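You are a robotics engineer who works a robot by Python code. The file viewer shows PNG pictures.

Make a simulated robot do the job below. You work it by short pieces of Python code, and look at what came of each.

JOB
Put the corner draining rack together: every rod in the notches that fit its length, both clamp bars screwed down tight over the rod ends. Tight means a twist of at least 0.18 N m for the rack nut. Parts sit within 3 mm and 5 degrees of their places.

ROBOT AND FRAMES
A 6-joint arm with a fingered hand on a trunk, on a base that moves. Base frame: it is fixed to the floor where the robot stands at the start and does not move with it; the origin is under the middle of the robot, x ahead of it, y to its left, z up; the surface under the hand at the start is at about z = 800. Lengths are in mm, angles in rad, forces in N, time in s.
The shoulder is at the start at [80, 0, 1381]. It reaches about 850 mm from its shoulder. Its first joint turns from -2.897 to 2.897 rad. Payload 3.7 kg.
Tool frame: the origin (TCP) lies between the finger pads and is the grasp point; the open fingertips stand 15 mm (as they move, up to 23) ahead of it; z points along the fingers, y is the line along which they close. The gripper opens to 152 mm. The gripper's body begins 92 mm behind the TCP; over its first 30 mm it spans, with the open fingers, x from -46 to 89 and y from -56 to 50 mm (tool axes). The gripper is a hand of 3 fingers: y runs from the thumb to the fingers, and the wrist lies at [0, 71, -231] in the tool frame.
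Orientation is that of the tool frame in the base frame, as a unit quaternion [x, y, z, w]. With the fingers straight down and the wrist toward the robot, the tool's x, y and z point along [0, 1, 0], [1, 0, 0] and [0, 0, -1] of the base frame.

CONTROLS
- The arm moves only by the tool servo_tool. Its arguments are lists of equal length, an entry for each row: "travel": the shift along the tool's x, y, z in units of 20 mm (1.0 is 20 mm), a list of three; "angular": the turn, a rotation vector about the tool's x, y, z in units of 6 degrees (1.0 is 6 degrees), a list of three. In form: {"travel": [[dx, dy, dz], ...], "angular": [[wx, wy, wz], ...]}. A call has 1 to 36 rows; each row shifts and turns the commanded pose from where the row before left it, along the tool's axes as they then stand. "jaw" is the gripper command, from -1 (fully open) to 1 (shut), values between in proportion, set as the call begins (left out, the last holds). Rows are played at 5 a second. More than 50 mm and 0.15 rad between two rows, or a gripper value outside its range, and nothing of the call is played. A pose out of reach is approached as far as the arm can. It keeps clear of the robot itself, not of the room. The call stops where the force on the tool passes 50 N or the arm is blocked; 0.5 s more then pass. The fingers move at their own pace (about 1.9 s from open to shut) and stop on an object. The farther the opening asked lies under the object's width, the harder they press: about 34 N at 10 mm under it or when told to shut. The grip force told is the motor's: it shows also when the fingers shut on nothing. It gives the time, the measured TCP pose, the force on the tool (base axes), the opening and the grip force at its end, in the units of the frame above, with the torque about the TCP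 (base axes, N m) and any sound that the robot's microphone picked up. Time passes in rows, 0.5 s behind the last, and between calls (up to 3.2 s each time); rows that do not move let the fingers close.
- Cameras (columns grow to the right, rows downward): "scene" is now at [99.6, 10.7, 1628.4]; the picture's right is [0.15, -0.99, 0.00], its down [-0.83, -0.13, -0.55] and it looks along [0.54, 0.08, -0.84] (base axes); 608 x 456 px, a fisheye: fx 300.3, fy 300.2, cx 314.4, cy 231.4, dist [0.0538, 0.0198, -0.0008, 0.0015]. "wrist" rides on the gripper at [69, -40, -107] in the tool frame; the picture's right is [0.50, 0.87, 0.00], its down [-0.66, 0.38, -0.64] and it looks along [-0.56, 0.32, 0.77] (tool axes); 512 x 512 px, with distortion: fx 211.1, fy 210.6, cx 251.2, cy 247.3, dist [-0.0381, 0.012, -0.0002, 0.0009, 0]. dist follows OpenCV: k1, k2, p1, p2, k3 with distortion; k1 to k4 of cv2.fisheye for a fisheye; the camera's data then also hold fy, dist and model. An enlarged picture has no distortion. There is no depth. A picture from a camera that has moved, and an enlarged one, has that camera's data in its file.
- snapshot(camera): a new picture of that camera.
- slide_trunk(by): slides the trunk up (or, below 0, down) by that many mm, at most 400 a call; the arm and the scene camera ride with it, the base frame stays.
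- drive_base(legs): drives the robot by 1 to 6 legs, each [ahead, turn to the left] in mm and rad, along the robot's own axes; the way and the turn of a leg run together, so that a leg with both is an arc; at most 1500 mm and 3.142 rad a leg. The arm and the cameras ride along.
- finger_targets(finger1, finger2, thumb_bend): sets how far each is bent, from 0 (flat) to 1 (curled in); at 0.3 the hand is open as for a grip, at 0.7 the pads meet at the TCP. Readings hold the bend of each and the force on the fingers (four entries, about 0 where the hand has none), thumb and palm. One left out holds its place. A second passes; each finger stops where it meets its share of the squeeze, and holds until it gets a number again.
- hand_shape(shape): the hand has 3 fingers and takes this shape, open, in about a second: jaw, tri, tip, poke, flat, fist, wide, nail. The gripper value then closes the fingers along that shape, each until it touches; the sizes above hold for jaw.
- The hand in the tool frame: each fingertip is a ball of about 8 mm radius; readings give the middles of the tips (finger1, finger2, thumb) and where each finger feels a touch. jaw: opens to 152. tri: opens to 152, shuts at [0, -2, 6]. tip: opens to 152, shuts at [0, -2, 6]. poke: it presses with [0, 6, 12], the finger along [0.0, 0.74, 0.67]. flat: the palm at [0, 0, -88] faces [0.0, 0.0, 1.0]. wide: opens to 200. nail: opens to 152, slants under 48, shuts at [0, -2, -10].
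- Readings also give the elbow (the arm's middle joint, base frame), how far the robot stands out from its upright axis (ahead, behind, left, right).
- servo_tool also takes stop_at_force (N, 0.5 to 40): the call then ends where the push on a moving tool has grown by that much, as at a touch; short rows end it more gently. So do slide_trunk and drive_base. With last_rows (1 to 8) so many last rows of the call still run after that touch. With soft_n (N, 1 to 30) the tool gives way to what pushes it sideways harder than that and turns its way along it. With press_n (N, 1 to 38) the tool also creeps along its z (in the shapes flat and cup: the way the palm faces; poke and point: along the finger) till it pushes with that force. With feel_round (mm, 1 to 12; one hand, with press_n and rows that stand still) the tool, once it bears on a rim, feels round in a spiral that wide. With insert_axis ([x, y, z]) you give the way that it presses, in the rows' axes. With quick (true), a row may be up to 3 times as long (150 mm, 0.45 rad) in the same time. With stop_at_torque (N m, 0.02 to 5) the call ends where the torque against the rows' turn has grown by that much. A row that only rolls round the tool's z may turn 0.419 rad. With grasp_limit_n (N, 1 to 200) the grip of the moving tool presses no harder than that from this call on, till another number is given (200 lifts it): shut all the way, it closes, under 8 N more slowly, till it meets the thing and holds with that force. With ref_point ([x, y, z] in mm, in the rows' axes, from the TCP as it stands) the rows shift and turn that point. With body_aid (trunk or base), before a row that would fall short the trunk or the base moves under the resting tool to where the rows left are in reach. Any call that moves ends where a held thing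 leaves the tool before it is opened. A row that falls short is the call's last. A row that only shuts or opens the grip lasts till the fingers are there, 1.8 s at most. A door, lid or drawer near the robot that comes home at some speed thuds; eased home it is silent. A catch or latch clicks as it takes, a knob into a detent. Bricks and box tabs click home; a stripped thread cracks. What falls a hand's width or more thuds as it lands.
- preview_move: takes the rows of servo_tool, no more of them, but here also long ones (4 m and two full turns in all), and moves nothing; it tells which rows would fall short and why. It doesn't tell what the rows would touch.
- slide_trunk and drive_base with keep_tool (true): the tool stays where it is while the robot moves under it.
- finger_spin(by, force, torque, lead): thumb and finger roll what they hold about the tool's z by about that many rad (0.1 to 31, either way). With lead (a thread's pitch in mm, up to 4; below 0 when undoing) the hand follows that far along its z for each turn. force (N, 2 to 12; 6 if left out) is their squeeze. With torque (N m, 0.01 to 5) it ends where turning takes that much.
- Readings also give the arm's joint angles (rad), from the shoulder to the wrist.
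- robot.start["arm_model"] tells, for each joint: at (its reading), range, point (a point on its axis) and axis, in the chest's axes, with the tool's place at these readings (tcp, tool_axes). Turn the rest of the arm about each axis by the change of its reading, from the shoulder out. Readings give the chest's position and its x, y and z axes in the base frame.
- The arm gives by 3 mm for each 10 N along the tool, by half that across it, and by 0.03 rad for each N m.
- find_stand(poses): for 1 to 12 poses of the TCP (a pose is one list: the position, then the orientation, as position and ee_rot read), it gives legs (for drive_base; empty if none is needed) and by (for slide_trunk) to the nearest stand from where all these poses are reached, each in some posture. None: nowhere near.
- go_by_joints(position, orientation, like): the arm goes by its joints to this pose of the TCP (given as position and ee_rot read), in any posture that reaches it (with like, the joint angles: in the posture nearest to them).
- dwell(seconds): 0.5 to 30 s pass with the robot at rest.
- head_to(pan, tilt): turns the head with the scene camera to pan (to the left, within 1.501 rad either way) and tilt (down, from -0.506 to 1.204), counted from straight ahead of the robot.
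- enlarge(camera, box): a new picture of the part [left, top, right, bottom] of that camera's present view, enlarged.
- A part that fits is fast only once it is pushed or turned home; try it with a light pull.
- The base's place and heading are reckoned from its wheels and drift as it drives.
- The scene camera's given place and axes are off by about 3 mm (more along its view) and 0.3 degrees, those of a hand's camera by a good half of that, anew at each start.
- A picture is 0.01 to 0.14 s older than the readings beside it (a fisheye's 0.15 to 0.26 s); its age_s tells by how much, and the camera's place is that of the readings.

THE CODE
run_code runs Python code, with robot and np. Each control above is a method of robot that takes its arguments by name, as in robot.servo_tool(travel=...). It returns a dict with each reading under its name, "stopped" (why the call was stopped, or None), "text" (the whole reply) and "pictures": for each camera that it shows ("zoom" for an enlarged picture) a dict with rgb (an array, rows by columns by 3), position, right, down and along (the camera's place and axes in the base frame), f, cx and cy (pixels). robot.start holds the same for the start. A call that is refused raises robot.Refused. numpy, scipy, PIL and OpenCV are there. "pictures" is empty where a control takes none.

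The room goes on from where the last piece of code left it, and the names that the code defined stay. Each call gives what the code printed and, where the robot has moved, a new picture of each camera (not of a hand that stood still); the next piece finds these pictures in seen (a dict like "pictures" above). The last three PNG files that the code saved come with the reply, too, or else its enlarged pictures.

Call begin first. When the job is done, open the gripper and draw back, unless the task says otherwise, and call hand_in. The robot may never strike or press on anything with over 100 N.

Request:
begin()

```text
The code runs in /workdir/runs/start0.
clock: 0.0
position: [476.7, 364.4, 1015.2]
ee_rot: [0.706, 0.708, 0.0, -0.001]
force: [-0.7, 0.2, 0.3]
ft_torque: [-0.04, -0.03, -0.01]
finger_gap: 152.1
finger_force: 0.2
shape: jaw
bend: [0.3, 0.3, 0.3]
finger forces: [0.1, 0.1, 0.0, 0.0, 0.0, 0.1]
fingertips: [[73.3, 41.8, 5.7], [-73.1, 41.1, 5.6], [-0.9, -84.2, 5.8]]
joint angles: [-0.663, 1.255, 0.0, 0.213, 0.454, -2.011, 0.744]
elbow: [343.4, 207.0, 1306.6]
trunk travel left (down, up): [-741.0, 99.0]
robot x, y, heading: [-0.8, 3.0, 0.001]
stands out: [609.0, 268.0, 461.0, 304.0]
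chest position: [1.4, 0.5, 1379.8]
chest axes: [[1.0, 0.0, 0.0], [0.0, 1.0, -0.0001], [0.0, 0.0001, 1.0]]
head pan, tilt: [0.15, 0.99]
at 0 s; pictures: scene, wrist
```

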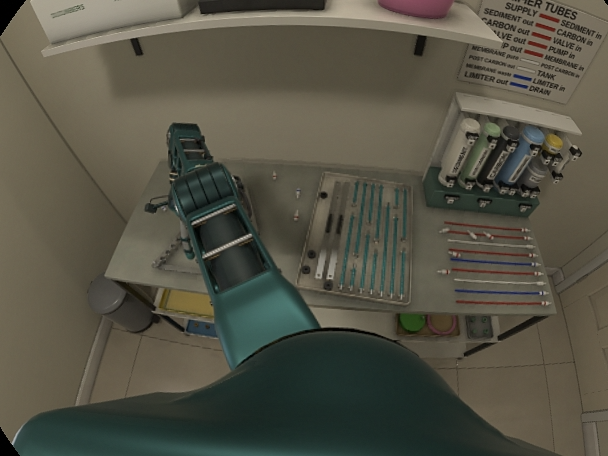

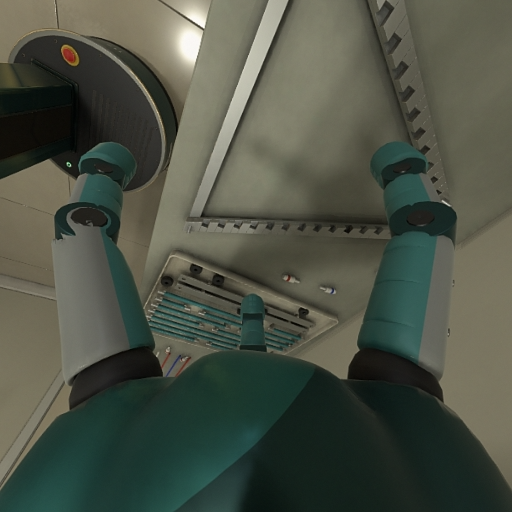

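```python
import json, time
print({k:(v if k not in('pictures','text') else None) for k,v in robot.start.items()})
for c,p in robot.start['pictures'].items():
    print(c,{k:v for k,v in p.items() if k!='rgb'})
r=robot.enlarge(camera='scene',box=[285,160,435,310])
print(r['text']); print({k:v for k,v in r['pictures']['zoom'].items() if k!='rgb'}, r['pictures']['zoom']['rgb'].shape)
r=robot.enlarge(camera='scene',box=[130,140,290,300])
r=robot.enlarge(camera='wrist',box=[130,200,360,430])
```

```text
{'stopped': None, 'text': None, 'clock': 0.0, 'position': [476.7, 364.4, 1015.2], 'ee_rot': [0.706, 0.708, 0.0, -0.001], 'force': [-0.7, 0.2, 0.3], 'ft_torque': [-0.04, -0.03, -0.01], 'finger_gap': 152.1, 'finger_force': 0.2, 'shape': 'jaw', 'bend': [0.3, 0.3, 0.3], 'finger forces': [0.1, 0.1, 0.0, 0.0, 0.0, 0.1], 'fingertips': [[73.3, 41.8, 5.7], [-73.1, 41.1, 5.6], [-0.9, -84.2, 5.8]], 'joint angles': [-0.663, 1.255, 0.0, 0.213, 0.454, -2.011, 0.744], 'elbow': [343.4, 207.0, 1306.6], 'trunk travel left (down, up)': [-741.0, 99.0], 'robot x, y, heading': [-0.8, 3.0, 0.001], 'stands out': [609.0, 268.0, 461.0, 304.0], 'chest position': [1.4, 0.5, 1379.8], 'chest axes': [[1.0, 0.0, 0.0], [0.0, 1.0, -0.0001], [0.0, 0.0001, 1.0]], 'head pan, tilt': [0.15, 0.99], 'pictures': None, 'arm_model': {'at': [-0.66375, 1.25472, 0.0, 0.2138, 0.45291, -2.0101, 0.74386], 'range': [[-2.86234, 2.86234], [-1.15192, 2.16421], [0.0, 0.0], [0.03491, 2.56563], [-2.86234, 2.86234], [-2.00713, 0.95993], [-3.00197, 3.00197]], 'point': [[79.9, -0.2, 98.3], [79.9, -0.2, 0.1], [156.6, 59.8, -31.8], [344.0, 206.4, -72.7], [406.8, 255.5, -116.1], [546.3, 364.6, -134.3], [501.3, 364.6, -187.9]], 'axis': [[0.0, 0.0001, -1.0], [0.6161, -0.7877, -0.0001], [0.0, 0.0, 0.0], [0.6161, -0.7877, -0.0001], [0.7835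, 0.6129, -0.1021], [0.5188, -0.7357, -0.4354], [-0.6427, 0.0002, -0.7661]], 'slides': [False, False, False, False, False, False, False], 'tcp': [475.6, 364.7, -364.9], 'tool_axes': [[0.0, 1.0, 0.0003], [1.0, 0.0, 0.0001], [0.0001, 0.0003, -1.0]]}}
scene {'position': array([  99.6,   10.7, 1628.4]), 'right': array([ 1.499e-01, -9.887e-01,  1.000e-04]), 'down': array([-0.8266, -0.1254, -0.5487]), 'along': array([ 0.5425,  0.0821, -0.836 ]), 'f': 300.3, 'cx': 314.4, 'cy': 231.4, 'fy': 300.2, 'dist': array([ 0.0538,  0.0198, -0.0008,  0.0015]), 'model': 'fisheye', 'age_s': 0.258}
wrist {'position': array([ 436. ,  435. , 1122.4]), 'right': array([ 0.8666,  0.499 , -0.0012]), 'down': array([ 0.3827, -0.663 ,  0.6435]), 'along': array([ 0.3204, -0.5581, -0.7654]), 'f': 211.1, 'cx': 251.2, 'cy': 247.3, 'fy': 210.6, 'dist': array([-0.0381,  0.012 , -0.0002,  0.0009,  0.    ]), 'model': 'radial', 'age_s': 0.128}
3.80 times; it has an f, cx and cy of its own
{'position': array([  99.6,   10.7, 1628.4]), 'right': array([ 1.499e-01, -9.887e-01,  1.000e-04]), 'down': array([-0.8266, -0.1254, -0.5487]), 'along': array([ 0.5425,  0.0821, -0.836 ]), 'f': 1140.7, 'cx': 116.3, 'cy': 288.8, 'age_s': 0.258} (608, 608, 3)
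at 0 s; pictures: 002_zoom.png, 003_zoom.png, 004_zoom.png
```

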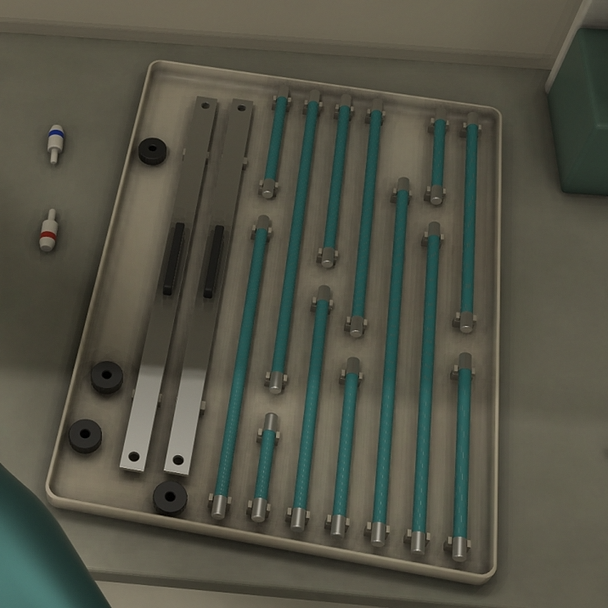

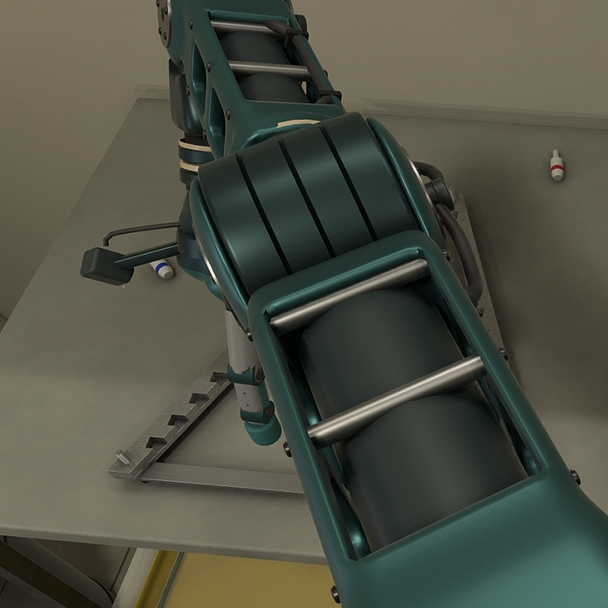

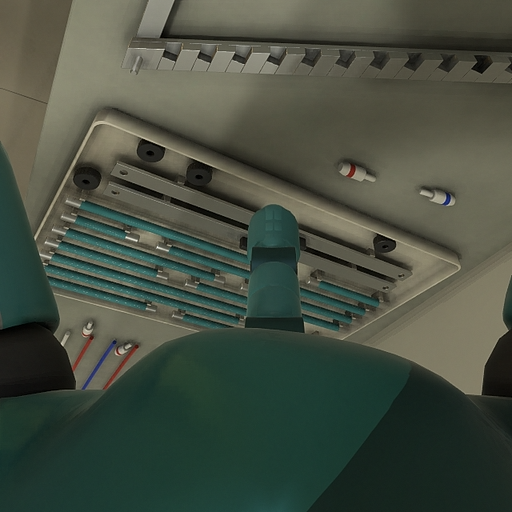

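```python
import time, cv2
from scipy.spatial.transform import Rotation as Rot
from PIL import Image, ImageDraw
np.set_printoptions(precision=2,suppress=True,linewidth=160)
S={'r':robot.start}
def upd(r):
    if 'position' in r: S['r']=r
    return r
def pose():
    r=S['r']; return np.array(r['position'],float), Rot.from_quat(r['ee_rot']).as_matrix()
def Rdown(yaw_deg=0):
    # yaw 0: tool x=[0,1,0], y=[1,0,0]
    R0=np.array([[0,1,0],[1,0,0],[0,0,-1]],float).T
    return Rot.from_euler('z',yaw_deg,degrees=True).as_matrix()@R0
def rows_to(p0,R0,p1,R1,step=30,astep=0.12,n=None):
    d=np.array(p1,float)-p0
    rv=Rot.from_matrix(R0.T@R1).as_rotvec()
    if n is None: n=int(max(1,np.ceil(np.linalg.norm(d)/step),np.ceil(np.linalg.norm(rv)/astep)))
    T=[];A=[];R=R0.copy()
    dR=Rot.from_rotvec(rv/n).as_matrix()
    for i in range(n):
        T.append((R.T@(d/n)/20).tolist());A.append((rv/n/np.radians(6)).tolist());R=R@dR
    return T,A
def brief(r):
    return f"t={r.get('clock')} pos={r.get('position')} q={r.get('ee_rot')} F={r.get('force')} T={r.get('ft_torque')} gap={r.get('finger_gap')} ff={r.get('finger_force')} stop={r.get('stopped')}"
def preview(p1,R1):
    p0,R0=pose();T,A=rows_to(p0,R0,p1,R1)
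    return robot.preview_move(travel=T,angular=A)['text']
print(preview([380,-50,1060],Rdown(0)))
print(preview([300,450,1060],Rdown(0)))
r=robot.enlarge(camera='scene',box=[20,0,520,200])
```

```text
would fall short: row 1, 2, 3, 4, 5, 6, 7, 8, 9, 10, 11, 12, 13, 14, 15 (row 1: joint 3 at its end (1 is at the shoulder); short by 23.0 mm and 0.0 rad; no clear posture reaches the last pose from here; with body_aid the robot looks for a place from which the rows are in reach)
fingertips at the last pose, as now bent (base frame): [[420.0, 24.0, 1055.0], [419.0, -122.0, 1056.0], [294.0, -49.0, 1055.0]]
would fall short: row 1, 2, 3, 4, 5, 6, 7 (row 1: joint 3 at its end (1 is at the shoulder); short by 19.0 mm and 0.0 rad; no clear posture reaches the last pose from here; it does with the base 450.0 mm ahead and 0.0 to the left; with body_aid the robot looks for a place from which the rows are in reach)
fingertips at the last pose, as now bent (base frame): [[341.0, 524.0, 1055.0], [341.0, 378.0, 1055.0], [215.0, 451.0, 1054.0]]
at 0 s; pictures: scene, wrist, 007_zoom.png
```

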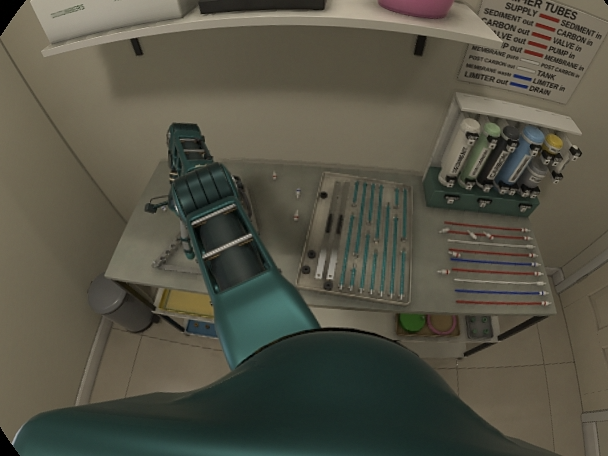

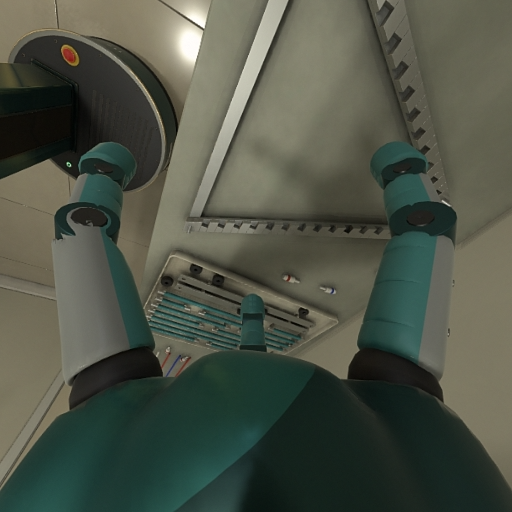

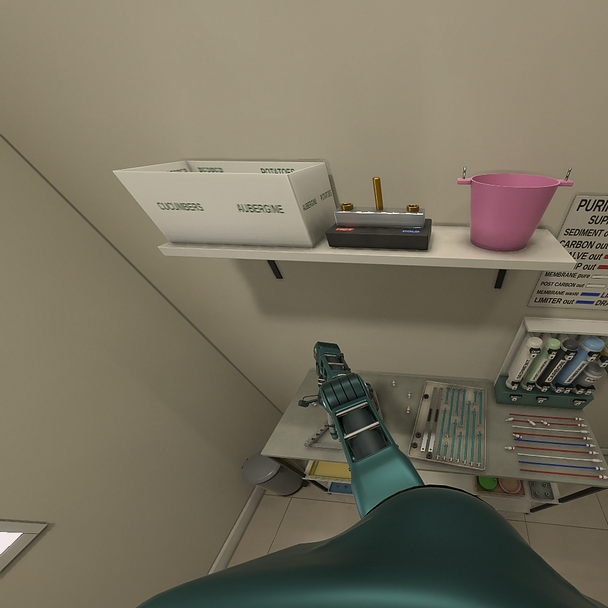

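```python
from scipy.optimize import least_squares
AM=robot.start['arm_model']
AT=np.array(AM['at']);RG=np.array(AM['range']);PT=np.array(AM['point']);AX=np.array(AM['axis'])
IDX=[0,1,3,4,5,6]
TCP0=np.array(AM['tcp']);TR0=np.array(AM['tool_axes']).T
def fk(q,full=False):
    R=np.eye(3);t=np.zeros(3);pts=[]
    for i in IDX:
        a=AX[i]/np.linalg.norm(AX[i])
        pts.append(R@PT[i]+t)
        Ri=Rot.from_rotvec(a*(q[i]-AT[i])).as_matrix()
        t=R@(PT[i]-Ri@PT[i])+t;R=R@Ri
    if full: return R@TCP0+t,R@TR0,pts
    return R@TCP0+t,R@TR0
def chest():
    r=S['r'];return np.array(r['chest position']),np.array(r['chest axes']).T
def ik(p,R,q0,cp=None,cR=None):
    if cp is None: cp,cR=chest()
    if cR is None: cR=np.eye(3)
    pl=cR.T@(np.array(p)-cp);Rl=cR.T@R
    def f(x):
        q=np.zeros(7);q[IDX]=x
        a,b=fk(q);return np.r_[(a-pl)/200,Rot.from_matrix(b.T@Rl).as_rotvec()]
    x0=np.clip(np.array(q0)[IDX],RG[IDX,0]+1e-4,RG[IDX,1]-1e-4)
    s=least_squares(f,x0,bounds=(RG[IDX,0],RG[IDX,1]),max_nfev=60)
    q=np.zeros(7);q[IDX]=s.x
    return q,np.linalg.norm(s.fun)
def iks(p,R,cp=None,n=14,cR=None):
    rs=np.random.RandomState(0);out=[]
    for k in range(n):
        q0=RG[:,0]+(RG[:,1]-RG[:,0])*rs.rand(7)
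        q0[0]=-np.arctan2(p[1],p[0]-80)+rs.randn()*.3
        q,e=ik(p,R,q0,cp,cR)
        if e<1e-3 and not any(np.abs(q-o).max()<.02 for o in out): out.append(q)
    return out
for P in ([500,330,830],[500,-50,830],[500,330,1015]):
  for yaw in (0,45,90,135,180,-135,-90,-45):
    print(P,yaw,iks(P,Rdown(yaw),n=8))
```

```text
[500, 330, 830] 0 []
[500, 330, 830] 45 []
[500, 330, 830] 90 []
[500, 330, 830] 135 []
[500, 330, 830] 180 [array([-0.76,  0.6 ,  0.  ,  0.88, -0.55, -1.01, -2.2 ])]
[500, 330, 830] -135 []
[500, 330, 830] -90 [array([-0.55,  0.67,  0.  ,  0.76,  0.66, -1.11,  1.92])]
[500, 330, 830] -45 []
[500, -50, 830] 0 []
[500, -50, 830] 45 [array([ 0.  ,  0.55,  0.  ,  0.97, -0.52, -2.  , -0.89])]
[500, -50, 830] 90 [array([-0.05,  0.37,  0.  ,  1.28, -0.7 , -1.67, -1.59])]
[500, -50, 830] 135 [array([ 0.  ,  0.21,  0.  ,  1.52, -0.5 , -1.24, -2.31])]
[500, -50, 830] 180 [array([ 0.14,  0.16,  0.  ,  1.59,  0.11, -1.06,  2.98])]
[500, -50, 830] -135 [array([ 0.27,  0.25,  0.  ,  1.47,  0.61, -1.36,  2.07])]
[500, -50, 830] -90 [array([ 0.28,  0.43,  0.  ,  1.19,  0.68, -1.79,  1.38])]
[500, -50, 830] -45 []
[500, 330, 1015] 0 [array([-0.59,  1.32,  0.  ,  0.07,  0.4 , -1.97,  0.64])]
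[500, 330, 1015] 45 []
[500, 330, 1015] 90 []
[500, 330, 1015] 135 [array([-0.8 ,  0.83,  0.  ,  1.15, -0.74, -1.89, -1.83])]
[500, 330, 1015] 180 [array([-0.76,  0.67,  0.  ,  1.47, -0.46, -1.59, -2.52])]
[500, 330, 1015] -135 []
[500, 330, 1015] -90 [array([-0.55,  0.71,  0.  ,  1.39,  0.58, -1.67,  2.31])]
[500, 330, 1015] -45 [array([-0.54,  0.89,  0.  ,  1.02,  0.75, -1.98,  1.61])]
at 0 s; pictures: none, as the robot has not moved
```

```python
def Kmat(c): return np.array([[c['f'],0,c['cx']],[0,c.get('fy',c['f']),c['cy']],[0,0,1.]])
def camR(c):
    M=np.array([c['right'],c['down'],c['along']],float).T
    U,_,V=np.linalg.svd(M);return U@V
def ray(c,uv):
    uv=np.array(uv,float).reshape(-1,1,2);K=Kmat(c);m=c.get('model')
    if m=='fisheye': n=cv2.fisheye.undistortPoints(uv,K,np.array(c['dist'],float))
    elif m=='radial': n=cv2.undistortPointsIter(uv,K,np.array(c['dist'],float),None,None,(3,50,1e-9)) if hasattr(cv2,'undistortPointsIter') else cv2.undistortPoints(uv,K,np.array(c['dist'],float))
    else: n=(uv-[c['cx'],c['cy']])/[K[0,0],K[1,1]]
    n=n.reshape(-1,2);d=np.c_[n,np.ones(len(n))]@camR(c).T
    return d/np.linalg.norm(d,axis=1,keepdims=True)
def onz(c,uv,z):
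    d=ray(c,uv);p=np.array(c['position'],float)
    return (p+d*((z-p[2])/d[:,2])[:,None]).squeeze()
def proj(c,P):
    P=np.array(P,float).reshape(-1,3);X=(P-c['position'])@camR(c);K=Kmat(c);m=c.get('model')
    if m=='fisheye': uv=cv2.fisheye.projectPoints(X.reshape(-1,1,3),np.zeros(3),np.zeros(3),K,np.array(c['dist'],float))[0]
    elif m=='radial': uv=cv2.projectPoints(X.reshape(-1,1,3),np.zeros(3),np.zeros(3),K,np.array(c['dist'],float))[0]
    else: uv=X[:,:2]/X[:,2:]*[K[0,0],K[1,1]]+[c['cx'],c['cy']]
    return uv.reshape(-1,2)
def tri(obs):
    A=np.zeros((3,3));b=np.zeros(3)
    for c,uv in obs:
        d=ray(c,uv)[0];M=np.eye(3)-np.outer(d,d);A+=M;b+=M@np.array(c['position'])
    X=np.linalg.solve(A,b)
    return X,[float(np.linalg.norm(proj(c,X)[0]-uv).round(1)) for c,uv in obs]
sc=robot.start['pictures']['scene'];wr=robot.start['pictures']['wrist']
print('table',onz(sc,[[105,276],[163,160],[556,314],[420,171]],800))
print('tray',onz(sc,[[325,172],[413,184],[410,303],[298,287]],815))
print('rack',onz(sc,[[153,265],[255,235]],815))
print('rack w',onz(wr,[[188,228],[445,205],[275,5]],815))
d=ray(sc,[[45,53],[300,27],[495,40]]);print(d)
for x in (600,650,700): print(x,sc['position']+d*((x-sc['position'][0])/d[:,0])[:,None])
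d=ray(sc,[[137,54],[420,54]]);print(sc['position']+d*((800-sc['position'][0])/d[:,0])[:,None])
```

```text
table [[ 347.25  777.64  800.  ]
 [ 905.99  799.39  800.  ]
 [ 430.83 -759.24  800.  ]
 [ 987.44 -283.41  800.  ]]
tray [[ 898.5    91.26  815.  ]
 [ 894.57 -244.86  815.  ]
 [ 422.5  -222.05  815.  ]
 [ 428.46  108.81  815.  ]]
rack [[418.15 593.03 815.  ]
 [584.63 279.37 815.  ]]
rack w [[445.15 193.65 815.  ]
 [797.   450.97 815.  ]
 [429.26 492.27 815.  ]]
[[ 0.57  0.8  -0.2 ]
 [ 0.93  0.18 -0.32]
 [ 0.89 -0.38 -0.26]]
600 [[ 600.    708.15 1457.19]
 [ 600.    110.13 1455.56]
 [ 600.   -204.41 1479.55]]
650 [[ 650.    777.84 1440.08]
 [ 650.    120.07 1438.29]
 [ 650.   -225.9  1464.67]]
700 [[ 700.    847.53 1422.97]
 [ 700.    130.01 1421.02]
 [ 700.   -247.4  1449.8 ]]
[[ 800.    615.63 1334.13]
 [ 800.   -129.04 1349.8 ]]
at 0 s; pictures: none, as the robot has not moved
```

```python
def quat(R): return Rot.from_matrix(R).as_quat().tolist()
P=[520,-60,1080]
q,e=ik(P,Rdown(120),[0,.5,0,1.4,-.6,-1.6,-2.0]);print(q,e)
r=upd(robot.go_by_joints(position=P,orientation=quat(Rdown(120)),like=q.tolist()))
print(r['text'])
```

```text
[-0.    0.6   0.    1.92 -0.67 -2.01 -2.54] 0.015562372021096893
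clock: 4.3
position: [520.8, -59.5, 1077.8]
ee_rot: [-0.26, 0.965, -0.004, 0.0]
force: [0.6, -0.3, -0.8]
ft_torque: [0.0, -0.01, 0.01]
finger_gap: 152.1
finger_force: 0.1
shape: jaw
bend: [0.3, 0.3, 0.3]
finger forces: [0.1, 0.1, 0.1, 0.0, 0.0, 0.0]
fingertips: [[73.3, 41.8, 5.7], [-73.1, 41.1, 5.6], [-0.9, -84.2, 5.8]]
joint angles: [-0.005, 0.6, 0.0, 1.911, -0.668, -2.009, -2.541]
elbow: [300.8, 2.3, 1115.9]
trunk travel left (down, up): [-741.0, 99.0]
robot x, y, heading: [-0.8, 3.0, 0.001]
stands out: [576.0, 268.0, 304.0, 304.0]
chest position: [-0.3, -0.9, 1380.2]
chest axes: [[1.0, 0.0, -0.0001], [0.0, 1.0, 0.0], [0.0001, 0.0, 1.0]]
head pan, tilt: [0.15, 0.99]
at 4 s; pictures: scene, wrist
```

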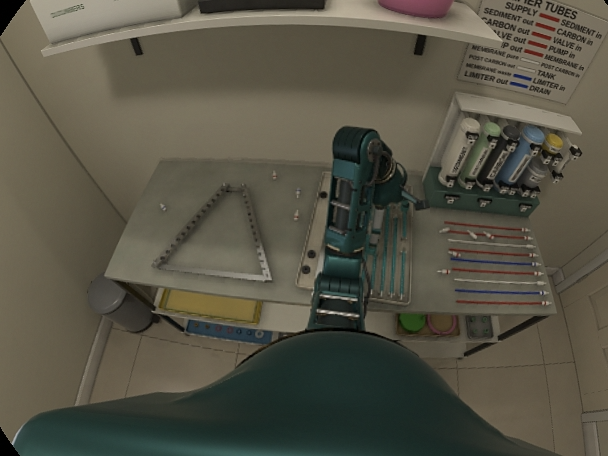

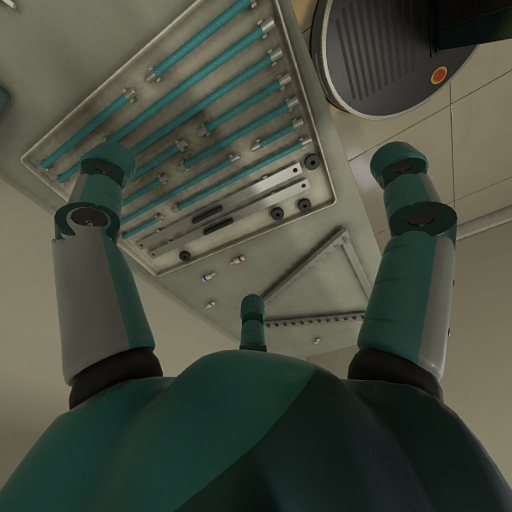

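```python
Z={}
def zoom(cam,box,name=None):
    r=robot.enlarge(camera=cam,box=[int(b) for b in box]);z=r['pictures']['zoom']
    if name: Z[name]=z
    return z
zoom('scene',[145,165,285,305],'rack0')
zoom('scene',[200,170,270,240],'rack0a')
zoom('scene',[205,220,280,295],'rack0b')
```

```text
at 4 s; pictures: 011_zoom.png, 012_zoom.png, 013_zoom.png
```

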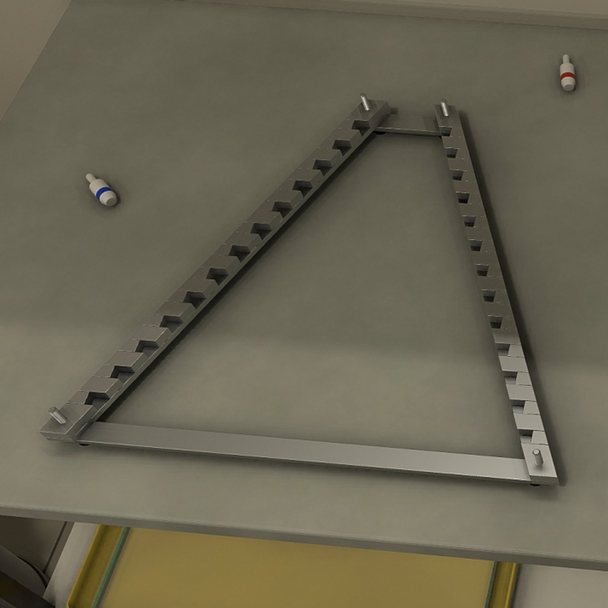

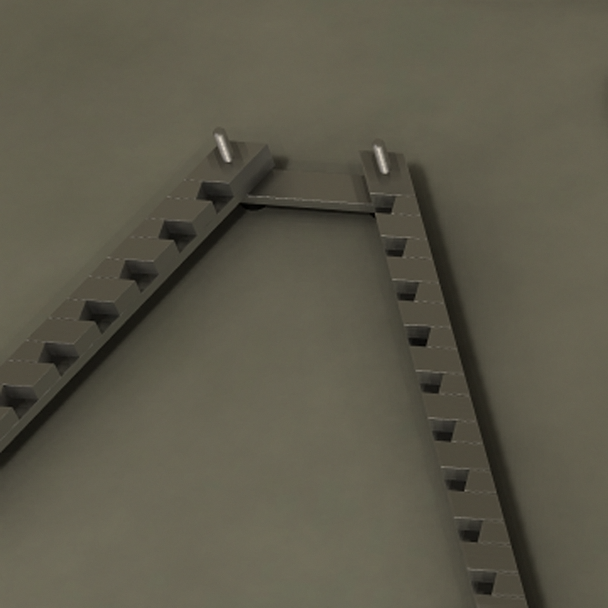

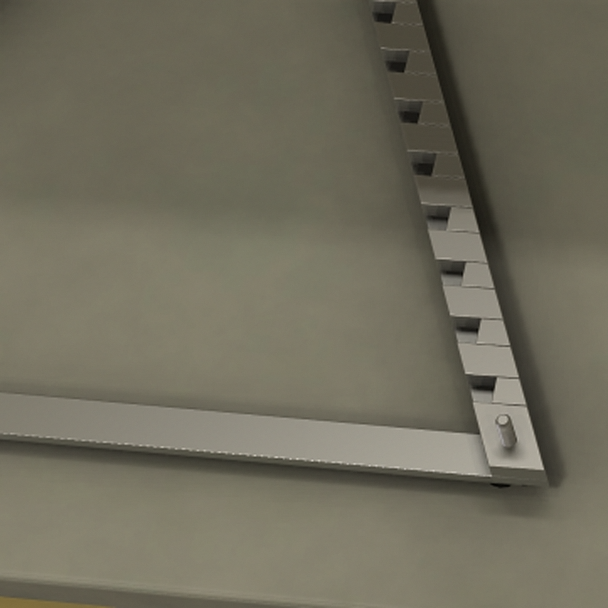

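```python
W1=seen['wrist'];SC1=seen['scene']
zoom('wrist',[280,0,512,232],'base0')
zoom('wrist',[150,130,350,330],'tray_w0')
zoom('scene',[100,250,320,370],'under0')
```

```text
at 4 s; pictures: 014_zoom.png, 015_zoom.png, 016_zoom.png
```

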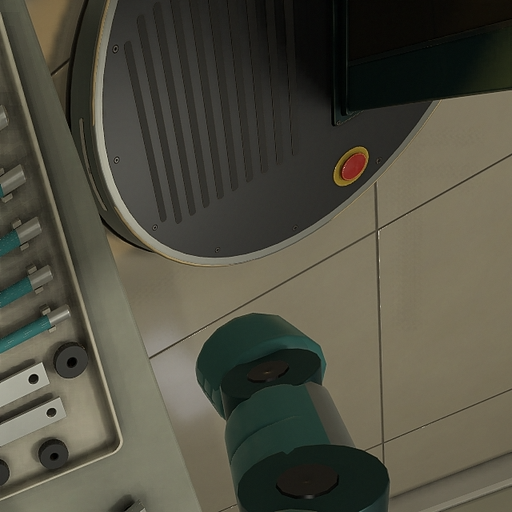

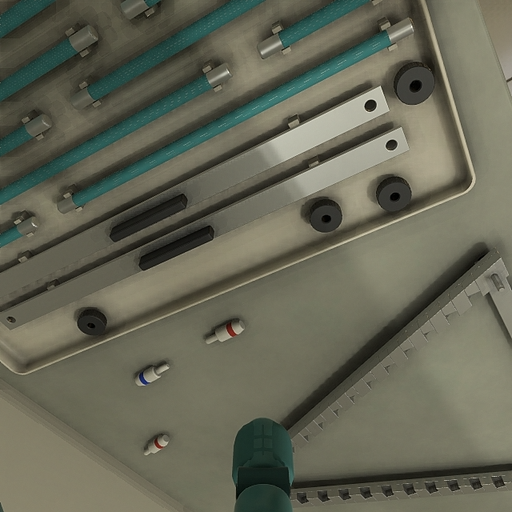

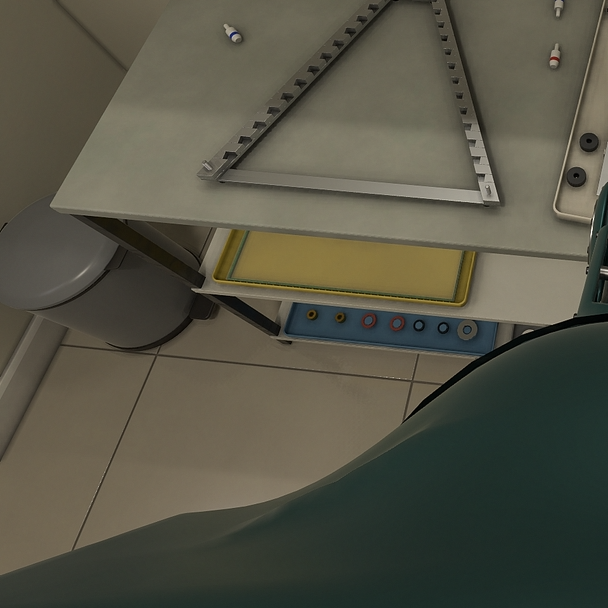

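```python
z=Z['under0']
print('foot',onz(z,[288,342],0))
print('table corner',onz(z,[[52,205],[590,258]],800))
for h in (50,100,150,200): print(h,onz(z,[[277,337],[480,356]],h).ravel())
for h in (300,350,400,450): print(h,onz(z,[[192,289],[560,324]],h).ravel())
z=Z['base0']
for h in (150,200,250,300): print('base',h,onz(z,[[95,120],[105,190],[150,245],[220,265],[330,212],[435,100]],h).ravel())
def P7(p,yaw): return list(p)+quat(Rdown(yaw))
for ps in ([P7([830,-180,825],90)],[P7([830,-180,825],90),P7([500,-180,825],90)],[P7([790,400,825],180),P7([460,400,825],180)],[P7([830,-180,825],90),P7([790,400,825],180)]):
    print(robot.find_stand(poses=ps)['text'])
```

```text
foot [354.62 772.79   0.  ]
table corner [[348.49 777.9  800.  ]
 [384.16  59.53 800.  ]]
50 [353.4  778.4   50.   382.58 312.69  50.  ]
100 [345.36 754.06 100.   373.62 303.11 100.  ]
150 [337.32 729.72 150.   364.65 293.53 150.  ]
200 [329.27 705.37 200.   355.68 283.95 200.  ]
300 [375.11 861.01 300.   418.05 126.31 300.  ]
350 [364.73 828.97 350.   406.05 121.95 350.  ]
400 [354.36 796.93 400.   394.06 117.59 400.  ]
450 [343.98 764.89 450.   382.07 113.23 450.  ]
base 150 [ 228.89  -54.1   150.    241.21   44.84  150.    190.49  169.46  150.     79.    271.02  150.   -109.26  281.84  150.   -259.71  197.99  150.  ]
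base 200 [ 241.01  -57.67  200.    252.74   36.5   200.    204.46  155.09  200.     98.36  251.75  200.    -80.8   262.05  200.   -223.98  182.25  200.  ]
base 250 [ 253.13  -61.23  250.    264.26   28.15  250.    218.44  140.73  250.    117.72  232.48  250.    -52.35  242.26  250.   -188.26  166.51  250.  ]
base 300 [ 265.25  -64.8   300.    275.79   19.81  300.    232.41  126.37  300.    137.08  213.22  300.    -23.89  222.47  300.   -152.54  150.77  300.  ]
legs: None
by: None
legs: None
by: None
legs: None
by: None
legs: None
by: None
at 4 s; pictures: scene, wrist
```

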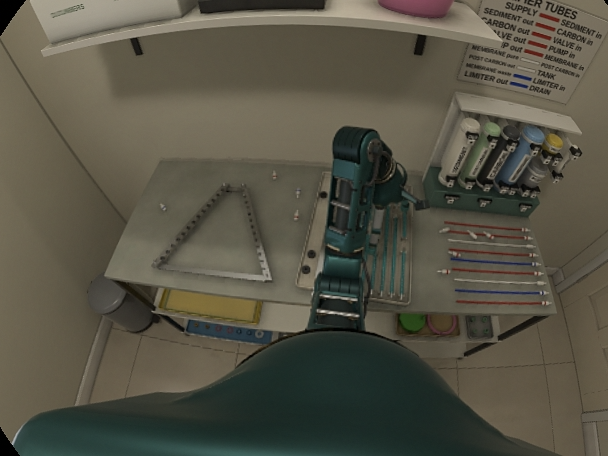

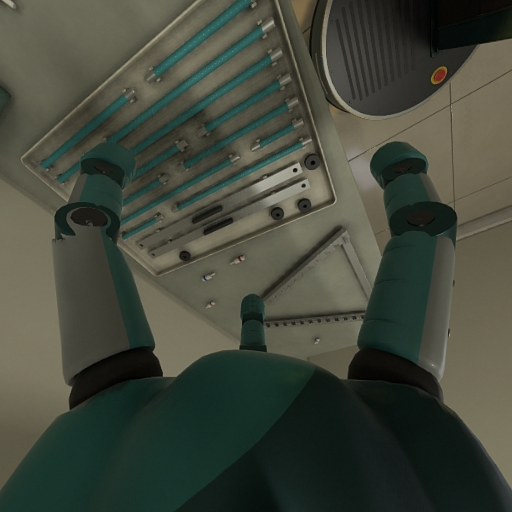

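```python
zs=dict(position=sc['position'],right=sc['right'],down=sc['down'],along=sc['along'],f=1140.7,cx=116.3,cy=288.8)
zw=Z['tray_w0']
for nm,a,b in [('nut near-right',(169,496),(415,86)),('nut',(85,433),(394,196)),('nut',(106,374),(325,217)),('nut far',(152,148),(91,323)),('bar1 hole',(134,456),(392,145)),('bar2 hole',(178,460),(371,105)),('bar1 far hole',(205,105),(11,319))]:
    print(nm,tri([(zs,a),(zw,b)]))
rods=[((283,92),(268,194)),((263,216),(218,514)),((315,92),(277,389)),((271,416),(258,517)),((346,96),(328,262)),((324,288),(298,525)),((377,100),(357,331)),((353,360),(339,534)),((404,180),(378,540)),((441,110),(436,200)),((434,224),(417,548)),((473,114),(466,328)),((465,355),(458,556))]
for a,b in rods:
    p=onz(zs,[a,b],818);print(p.ravel(),'mid',p.mean(0),'L',np.linalg.norm(p[0]-p[1]).round(1))
z=Z['rack0']
print(onz(z,[[62,421],[539,464],[367,108],[446,115]],825))
```

```text
nut near-right (array([448.03,  24.5 , 816.15]), [3.4, 4.1])
nut (array([489.83,  95.7 , 818.11]), [2.8, 2.9])
nut (array([544.5 ,  87.21, 817.52]), [2.1, 2.2])
nut far (array([780.3 ,  80.57, 823.65]), [0.6, 0.6])
bar1 hole (array([476.23,  55.31, 818.31]), [3.4, 3.9])
bar2 hole (array([478.52,  21.34, 817.02]), [3.5, 4.2])
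bar1 far hole (array([834.93,  37.82, 829.58]), [0.7, 0.8])
[872.47 -33.81 818.   746.69 -29.22 818.  ] mid [809.58 -31.52 818.  ] L 125.9
[721.35 -26.75 818.   436.59 -15.7  818.  ] mid [578.97 -21.23 818.  ] L 285.0
[877.07 -64.13 818.   549.63 -51.78 818.  ] mid [713.35 -57.96 818.  ] L 327.7
[524.73 -48.86 818.   438.72 -45.65 818.  ] mid [481.72 -47.26 818.  ] L 86.1
[876.34 -93.72 818.   680.24 -86.19 818.  ] mid [778.29 -89.95 818.  ] L 196.3
[652.76 -84.15 818.   436.88 -75.76 818.  ] mid [544.82 -79.96 818.  ] L 216.0
[ 875.62 -123.15  818.    614.02 -113.4   818.  ] mid [ 744.82 -118.28  818.  ] L 261.8
[ 585.72 -111.15  818.    434.39 -106.4   818.  ] mid [ 510.05 -108.78  818.  ] L 151.4
[ 781.24 -149.87  818.    434.04 -135.24  818.  ] mid [ 607.64 -142.55  818.  ] L 347.5
[ 871.91 -183.42  818.    762.47 -178.5   818.  ] mid [ 817.19 -180.96  818.  ] L 109.6
[ 735.18 -176.7   818.    432.14 -163.91  818.  ] mid [ 583.66 -170.31  818.  ] L 303.3
[ 871.34 -213.29  818.    630.54 -202.87  818.  ] mid [ 750.94 -208.08  818.  ] L 241.0
[ 604.2  -201.63  818.    430.47 -193.81  818.  ] mid [ 517.33 -197.72  818.  ] L 173.9
[[420.62 578.08 825.  ]
 [440.83 201.87 825.  ]
 [769.75 446.31 825.  ]
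 [772.4  370.79 825.  ]]
at 4 s; pictures: none, as the robot has not moved
```

```python
tx,ty=80,120
x,y,h=S['r']['robot x, y, heading']
a=np.arctan2(ty-y,tx-x);d=np.hypot(tx-x,ty-y)
r=upd(robot.drive_base(legs=[[0,float(a-h)],[float(d),0],[0,float(-a)]]))
print(r['text'])
```

```text
clock: 10.7
position: [602.4, 56.0, 1079.1]
ee_rot: [-0.262, 0.965, -0.002, 0.002]
force: [0.5, 0.7, 0.2]
ft_torque: [-0.02, -0.02, -0.01]
finger_gap: 152.1
finger_force: 0.1
shape: jaw
bend: [0.3, 0.3, 0.3]
finger forces: [0.0, 0.0, 0.1, 0.0, 0.0, 0.1]
fingertips: [[73.3, 41.8, 5.7], [-73.1, 41.1, 5.6], [-0.9, -84.2, 5.8]]
joint angles: [-0.005, 0.6, 0.0, 1.911, -0.667, -2.011, -2.541]
elbow: [385.2, 118.4, 1120.1]
trunk travel left (down, up): [-740.0, 100.0]
robot x, y, heading: [79.5, 115.6, 0.001]
stands out: [576.0, 268.0, 304.0, 304.0]
chest position: [81.8, 116.1, 1378.7]
chest axes: [[1.0, 0.0012, 0.0], [-0.0012, 1.0, -0.0003], [0.0, 0.0003, 1.0]]
head pan, tilt: [0.15, 0.99]
at 11 s; pictures: scene, wrist
```

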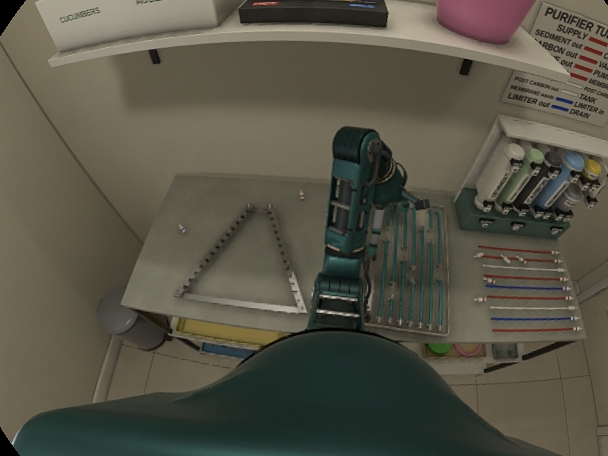

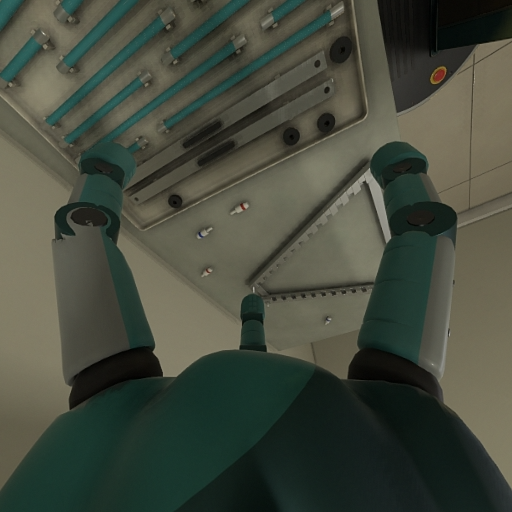

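```python
def qnow(): return np.array(S['r']['joint angles'])
def margin(q): return np.minimum(q-RG[:,0],RG[:,1]-q)[IDX]
def pathcheck(p1,R1,dz=0,n=6,p0=None,R0=None,q=None):
    if p0 is None: p0,R0=pose()
    if q is None: q=qnow()
    cp,cR=chest();cp=cp+[0,0,dz]
    rv=Rot.from_matrix(R0.T@R1).as_rotvec();emax=0;mm=np.ones(6)*9
    for s in np.linspace(0,1,n+1)[1:]:
        q,e=ik(p0+(np.array(p1)-p0)*s,R0@Rot.from_rotvec(rv*s).as_matrix(),q,cp,cR)
        emax=max(emax,e);mm=np.minimum(mm,margin(q))
    return emax,mm,q
LOG=[]
def servo(T,A,**kw):
    r=upd(robot.servo_tool(travel=T,angular=A,**kw));LOG.append(brief(r));return r
def move(p1,R1=None,step=30,astep=0.12,check=True,hold=0,**kw):
    p0,R0=pose()
    if R1 is None: R1=R0
    if check:
        e,mm,q=pathcheck(p1,R1)
        if e>0.012: raise RuntimeError(f'path not reachable e={e:.3f} margins={mm} q={q}')
    T,A=rows_to(p0,R0,p1,R1,step,astep)
    T+= [[0,0,0]]*hold;A+=[[0,0,0]]*hold
    while T:
        r=servo(T[:36],A[:36],**kw);T=T[36:];A=A[36:]
        if r['stopped']: print('STOP',r['stopped']);break
    return r
def trunk(zc,keep=True):
    by=zc-S['r']['chest position'][2]
    if abs(by)<3: return S['r']
    r=upd(robot.slide_trunk(by=float(by),keep_tool=keep))
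    if r['stopped']: print('TRUNK STOP',r['stopped'])
    return r
def err(p1,R1):
    p,R=pose();return (p-p1).round(1),np.degrees(Rot.from_matrix(R@R1.T).as_rotvec()).round(2)
for P,yaw in (([600,400,950],180),([750,400,825],180),([460,400,825],180),([460,400,900],180),([480,-50,825],90),([480,-50,900],90),([710,-58,825],90),([745,-118,825],90)):
    s=''
    for zc in (1460,1380,1300,1220,1140):
        q,e=ik(P,Rdown(yaw),[-.3,.6,0,1.0,-.5,-1.3,-2.0],np.array([81,116,zc]),np.eye(3))
        s+=f' | {zc}: '+(f'j4={q[3]:.2f} j6={q[5]:.2f} j7={q[6]:.2f}' if e<1e-3 else f'x{e:.2f}')
    print(P,yaw,s)
print(pathcheck([620,400,980],Rdown(180)))
```

```text
[600, 400, 950] 180  | 1460: j4=1.17 j6=-1.15 j7=-2.42 | 1380: j4=1.42 j6=-1.40 j7=-2.54 | 1300: j4=1.56 j6=-1.63 j7=-2.63 | 1220: j4=1.64 j6=-1.82 j7=-2.72 | 1140: j4=1.64 j6=-1.98 j7=-2.79
[750, 400, 825] 180  | 1460: x0.46 | 1380: x0.26 | 1300: x0.12 | 1220: x0.02 | 1140: j4=0.60 j6=-1.16 j7=-2.60
[460, 400, 825] 180  | 1460: j4=1.16 j6=-1.01 j7=-2.01 | 1380: j4=1.52 j6=-1.28 j7=-2.21 | 1300: j4=1.78 j6=-1.53 j7=-2.36 | 1220: j4=1.96 j6=-1.78 j7=-2.50 | 1140: j4=2.07 j6=-2.01 j7=-2.65
[460, 400, 900] 180  | 1460: j4=1.50 j6=-1.26 j7=-2.20 | 1380: j4=1.76 j6=-1.52 j7=-2.35 | 1300: j4=1.95 j6=-1.76 j7=-2.49 | 1220: j4=2.07 j6=-1.99 j7=-2.64 | 1140: x0.19
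[480, -50, 825] 90  | 1460: j4=1.31 j6=-1.28 j7=-1.71 | 1380: j4=1.65 j6=-1.52 j7=-1.91 | 1300: j4=1.90 j6=-1.76 j7=-2.09 | 1220: j4=2.08 j6=-1.98 j7=-2.29 | 1140: x0.18
[480, -50, 900] 90  | 1460: j4=1.63 j6=-1.51 j7=-1.89 | 1380: j4=1.89 j6=-1.74 j7=-2.08 | 1300: j4=2.07 j6=-1.97 j7=-2.28 | 1220: x0.17 | 1140: x0.34
[710, -58, 825] 90  | 1460: x0.31 | 1380: x0.14 | 1300: x0.01 | 1220: j4=0.81 j6=-1.59 j7=-1.82 | 1140: j4=0.99 j6=-1.77 j7=-1.98
[745, -118, 825] 90  | 1460: x0.47 | 1380: x0.29 | 1300: x0.16 | 1220: x0.07 | 1140: x0.02
(np.float64(5.33726577256216e-12), array([2.23, 1.53, 0.65, 2.24, 0.04, 0.42]), array([-0.63,  0.64,  0.  ,  1.4 , -0.39, -1.45, -2.58]))
at 11 s; pictures: none, as the robot has not moved
```

```python
r=move([620,370,980],Rdown(180));print(brief(r),err([620,370,980],Rdown(180)))
r=trunk(1280);print(r['text'])
r=move([620,370,920],Rdown(180));print(brief(r),err([620,370,920],Rdown(180)))
```

```text
t=13.5 pos=[619.8, 370.2, 978.7] q=[-0.707, 0.707, 0.0, -0.001] F=[-1.0, 1.1, -0.8] T=[-0.02, -0.01, 0.0] gap=152.1 ff=0.1 stop=None (array([-0.2,  0.2, -1.3]), array([-0.08,  0.08,  0.  ]))
clock: 15.6
position: [620.8, 370.2, 976.9]
ee_rot: [-0.706, 0.708, -0.001, 0.0]
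force: [-0.2, 0.2, -0.1]
ft_torque: [0.03, -0.01, 0.02]
finger_gap: 152.1
finger_force: 0.0
shape: jaw
bend: [0.3, 0.3, 0.3]
finger forces: [0.0, 0.0, 0.1, 0.0, 0.1, 0.0]
fingertips: [[73.3, 41.8, 5.7], [-73.1, 41.1, 5.6], [-0.9, -84.2, 5.8]]
joint angles: [-0.579, 0.733, 0.0, 1.621, -0.368, -1.731, -2.737]
elbow: [372.9, 255.6, 1048.9]
trunk travel left (down, up): [-641.0, 199.0]
robot x, y, heading: [79.6, 115.6, 0.001]
stands out: [634.0, 268.0, 339.0, 304.0]
chest position: [80.5, 115.9, 1278.8]
chest axes: [[1.0, 0.002, -0.0001], [-0.002, 1.0, -0.0001], [0.0001, 0.0001, 1.0]]
head pan, tilt: [0.15, 0.99]
t=16.4 pos=[618.7, 372.0, 920.5] q=[-0.707, 0.707, -0.001, -0.001] F=[-0.5, -0.9, 0.0] T=[0.01, 0.01, -0.02] gap=152.1 ff=0.0 stop=None (array([-1.3,  2. ,  0.5]), array([-0.16,  0.  ,  0.  ]))
at 16 s; pictures: scene, wrist
```

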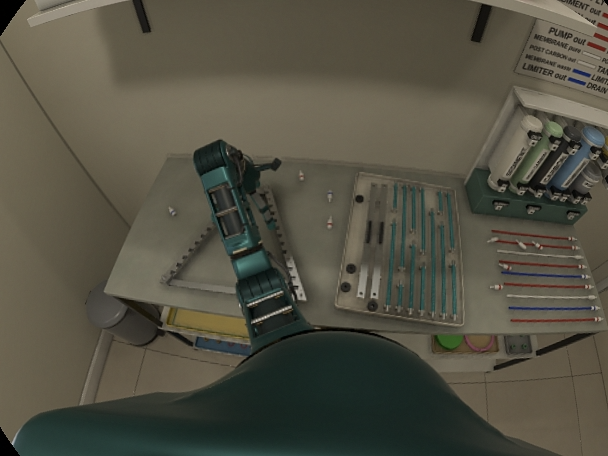

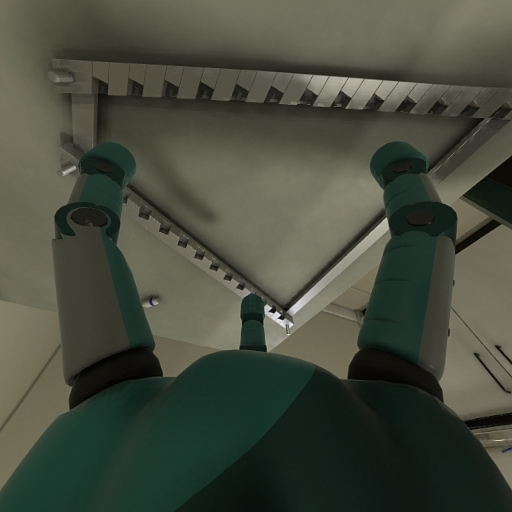

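```python
W2=seen['wrist'];SC2=seen['scene']
zoom('wrist',[170,40,280,150],'n1')
zoom('wrist',[40,40,190,190],'n2')
zoom('wrist',[125,185,225,285],'n3')
```

```text
at 16 s; pictures: 028_zoom.png, 029_zoom.png, 030_zoom.png
```

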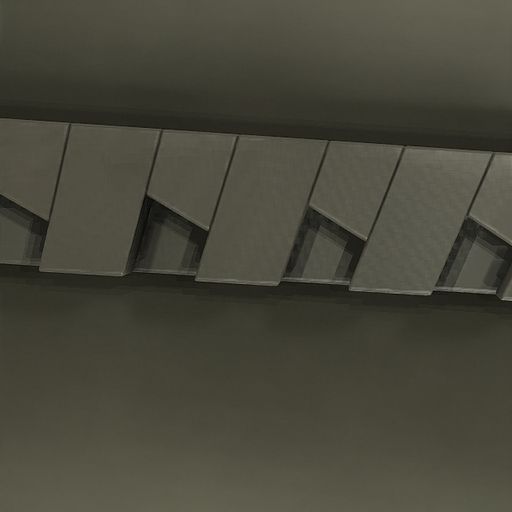

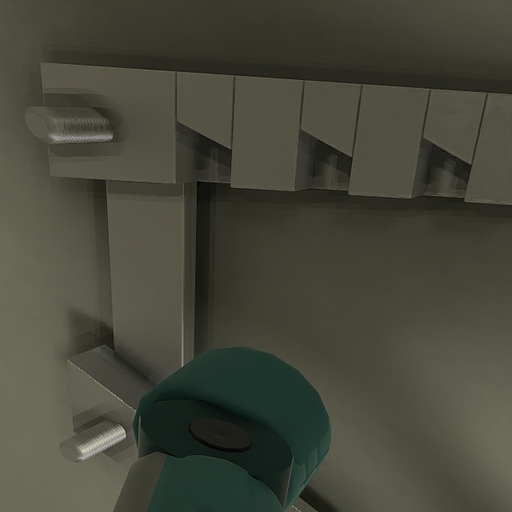

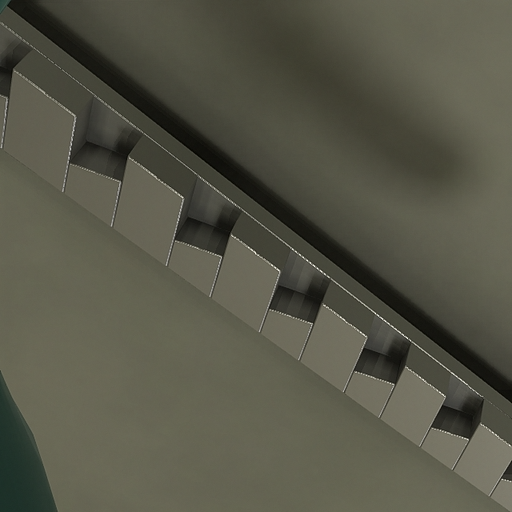

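```python
def snap(cam):
    r=robot.snapshot(camera=cam);return r['pictures'][cam]
def grab(cam,pts,size=None,full=None):
    """take enlarged tiles that cover the 3D points"""
    if full is None: full=snap(cam)
    H,W=full['rgb'].shape[:2]
    if size is None: size=100 if cam=='wrist' else 100
    pts=np.array(pts,float).reshape(-1,3)
    d=(pts-full['position']);d/=np.linalg.norm(d,axis=1,keepdims=True)
    ok=d@np.array(full['along'])>(0.5 if cam=='wrist' else 0.3)
    uv=proj(full,pts[ok]) if ok.any() else np.zeros((0,2))
    uv=uv[(uv[:,0]>2)&(uv[:,0]<W-2)&(uv[:,1]>2)&(uv[:,1]<H-2)]
    tiles=[];h=size*0.36
    while len(uv):
        # greedy cover
        i=np.argmin(uv[:,0]+0.3*uv[:,1]);near=uv[(np.abs(uv-uv[i])<2*h).all(1)]
        best=None
        for c in [(near.min(0)+near.max(0))/2,uv[i]+[h*.95,0],uv[i]+[h*.95,h*.95],uv[i]+[h*.95,-h*.95],uv[i]]:
            m=(np.abs(uv-c)<=h).all(1)
            if m[i] and (best is None or m.sum()>best[1].sum()): best=(c,m)
        c,m=best;c=(uv[m].min(0)+uv[m].max(0))/2
        c=np.clip(c,size/2,[W-size/2,H-size/2])
        tiles.append(zoom(cam,[c[0]-size/2,c[1]-size/2,c[0]+size/2,c[1]+size/2]));uv=uv[~m]
    return dict(cam=cam,full=full,tiles=tiles,r={k:v for k,v in S['r'].items() if k not in('pictures','text')})
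CAL={'wrist':np.zeros(6),'scene':np.zeros(6)}   # camera-frame rotvec (rad), camera-frame shift (mm)
def campose(v,cal=None):
    if cal is None: cal=CAL[v['cam']]
    c=v['full'];R=camR(c)
    p=np.array(c['position'],float)+R@cal[3:];R=R@Rot.from_rotvec(cal[:3]).as_matrix()
    if 'adj' in v: 
        p=p+v['adj'][3:];R=Rot.from_rotvec(v['adj'][:3]).as_matrix()@R
    return p,R
def sample(v,P,cal=None,usefull=True):
    """colour of view v at 3D points P (...,3)"""
    sh=P.shape[:-1];p,R=campose(v,cal);X=(P.reshape(-1,3)-p)@R
    n=X[:,:2]/np.maximum(X[:,2:],1e-3)
    out=np.zeros((len(n),3),np.float32);best=np.zeros(len(n))
    def rm(img,uv):
        N=len(uv);w=1000;pad=(-N)%w
        m=np.r_[uv,np.zeros((pad,2))].astype(np.float32).reshape(-1,w,2)
        return cv2.remap(img.astype(np.float32),m,None,cv2.INTER_LINEAR).reshape(-1,3)[:N]
    if usefull:
        c=v['full'];r2=(n**2).sum(1);k=c['dist']
        if c['model']=='fisheye':
            r=np.sqrt(r2)+1e-9;t=np.arctan(r);s=t*(1+k[0]*t**2+k[1]*t**4+k[2]*t**6+k[3]*t**8)/r;nd=n*s[:,None]
        else:
            s=1+k[0]*r2+k[1]*r2**2;x,y=n.T
            nd=np.c_[x*s+2*k[2]*x*y+k[3]*(r2+2*x*x),y*s+k[2]*(r2+2*y*y)+2*k[3]*x*y]
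        out=rm(c['rgb'],np.clip(nd*[c['f'],c['fy']]+[c['cx'],c['cy']],-10,2000))
    for t in v['tiles']:
        uv=n*t['f']+[t['cx'],t['cy']];H,W=t['rgb'].shape[:2]
        w=np.minimum(np.minimum(uv[:,0],W-1-uv[:,0]),np.minimum(uv[:,1],H-1-uv[:,1]))
        m=w>best
        if m.any(): out[m]=rm(t['rgb'],uv[m]);best[m]=w[m]
    return out.reshape(sh+(3,))
def ortho(v,c,z,hx,hy,res=0.25,ang=0,cal=None):
    """top view: up = +x (turned by ang), left = +y"""
    a=np.arange(hx,-hx,-res);b=np.arange(hy,-hy,-res);A,B=np.meshgrid(a,b,indexing='ij')
    ca,sa=np.cos(ang),np.sin(ang)
    P=np.stack([c[0]+A*ca-B*sa,c[1]+A*sa+B*ca,np.full(A.shape,float(z))],-1)
    return sample(v,P,cal)
def save(img,name,gain=1.0):
    Image.fromarray(np.clip(np.array(img,float)*gain,0,255).astype(np.uint8)).save(name)
def line(a,b,n=12): return np.linspace(a,b,n)
RK=np.r_[line([440,202,820],[772,371,820],20),line([420,578,820],[770,446,820],20)]
t=time.time()
V=[]
v=grab('wrist',RK);V.append(v);print(len(v['tiles']),time.time()-t)
save(ortho(v,[600,390],820,210,220,0.4),'o1.png',1.6)
TR=np.array([[x,y,818] for x in np.arange(430,890,30) for y in np.arange(-220,110,30)])
VT0=grab('scene',TR);print(len(VT0['tiles']),time.time()-t)
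save(ortho(VT0,[655,-60],818,250,185,0.45),'o2.png',1.6)
```

```text
9 5.171980857849121
5 13.37138032913208
at 16 s; pictures: o1.png, o2.png
```

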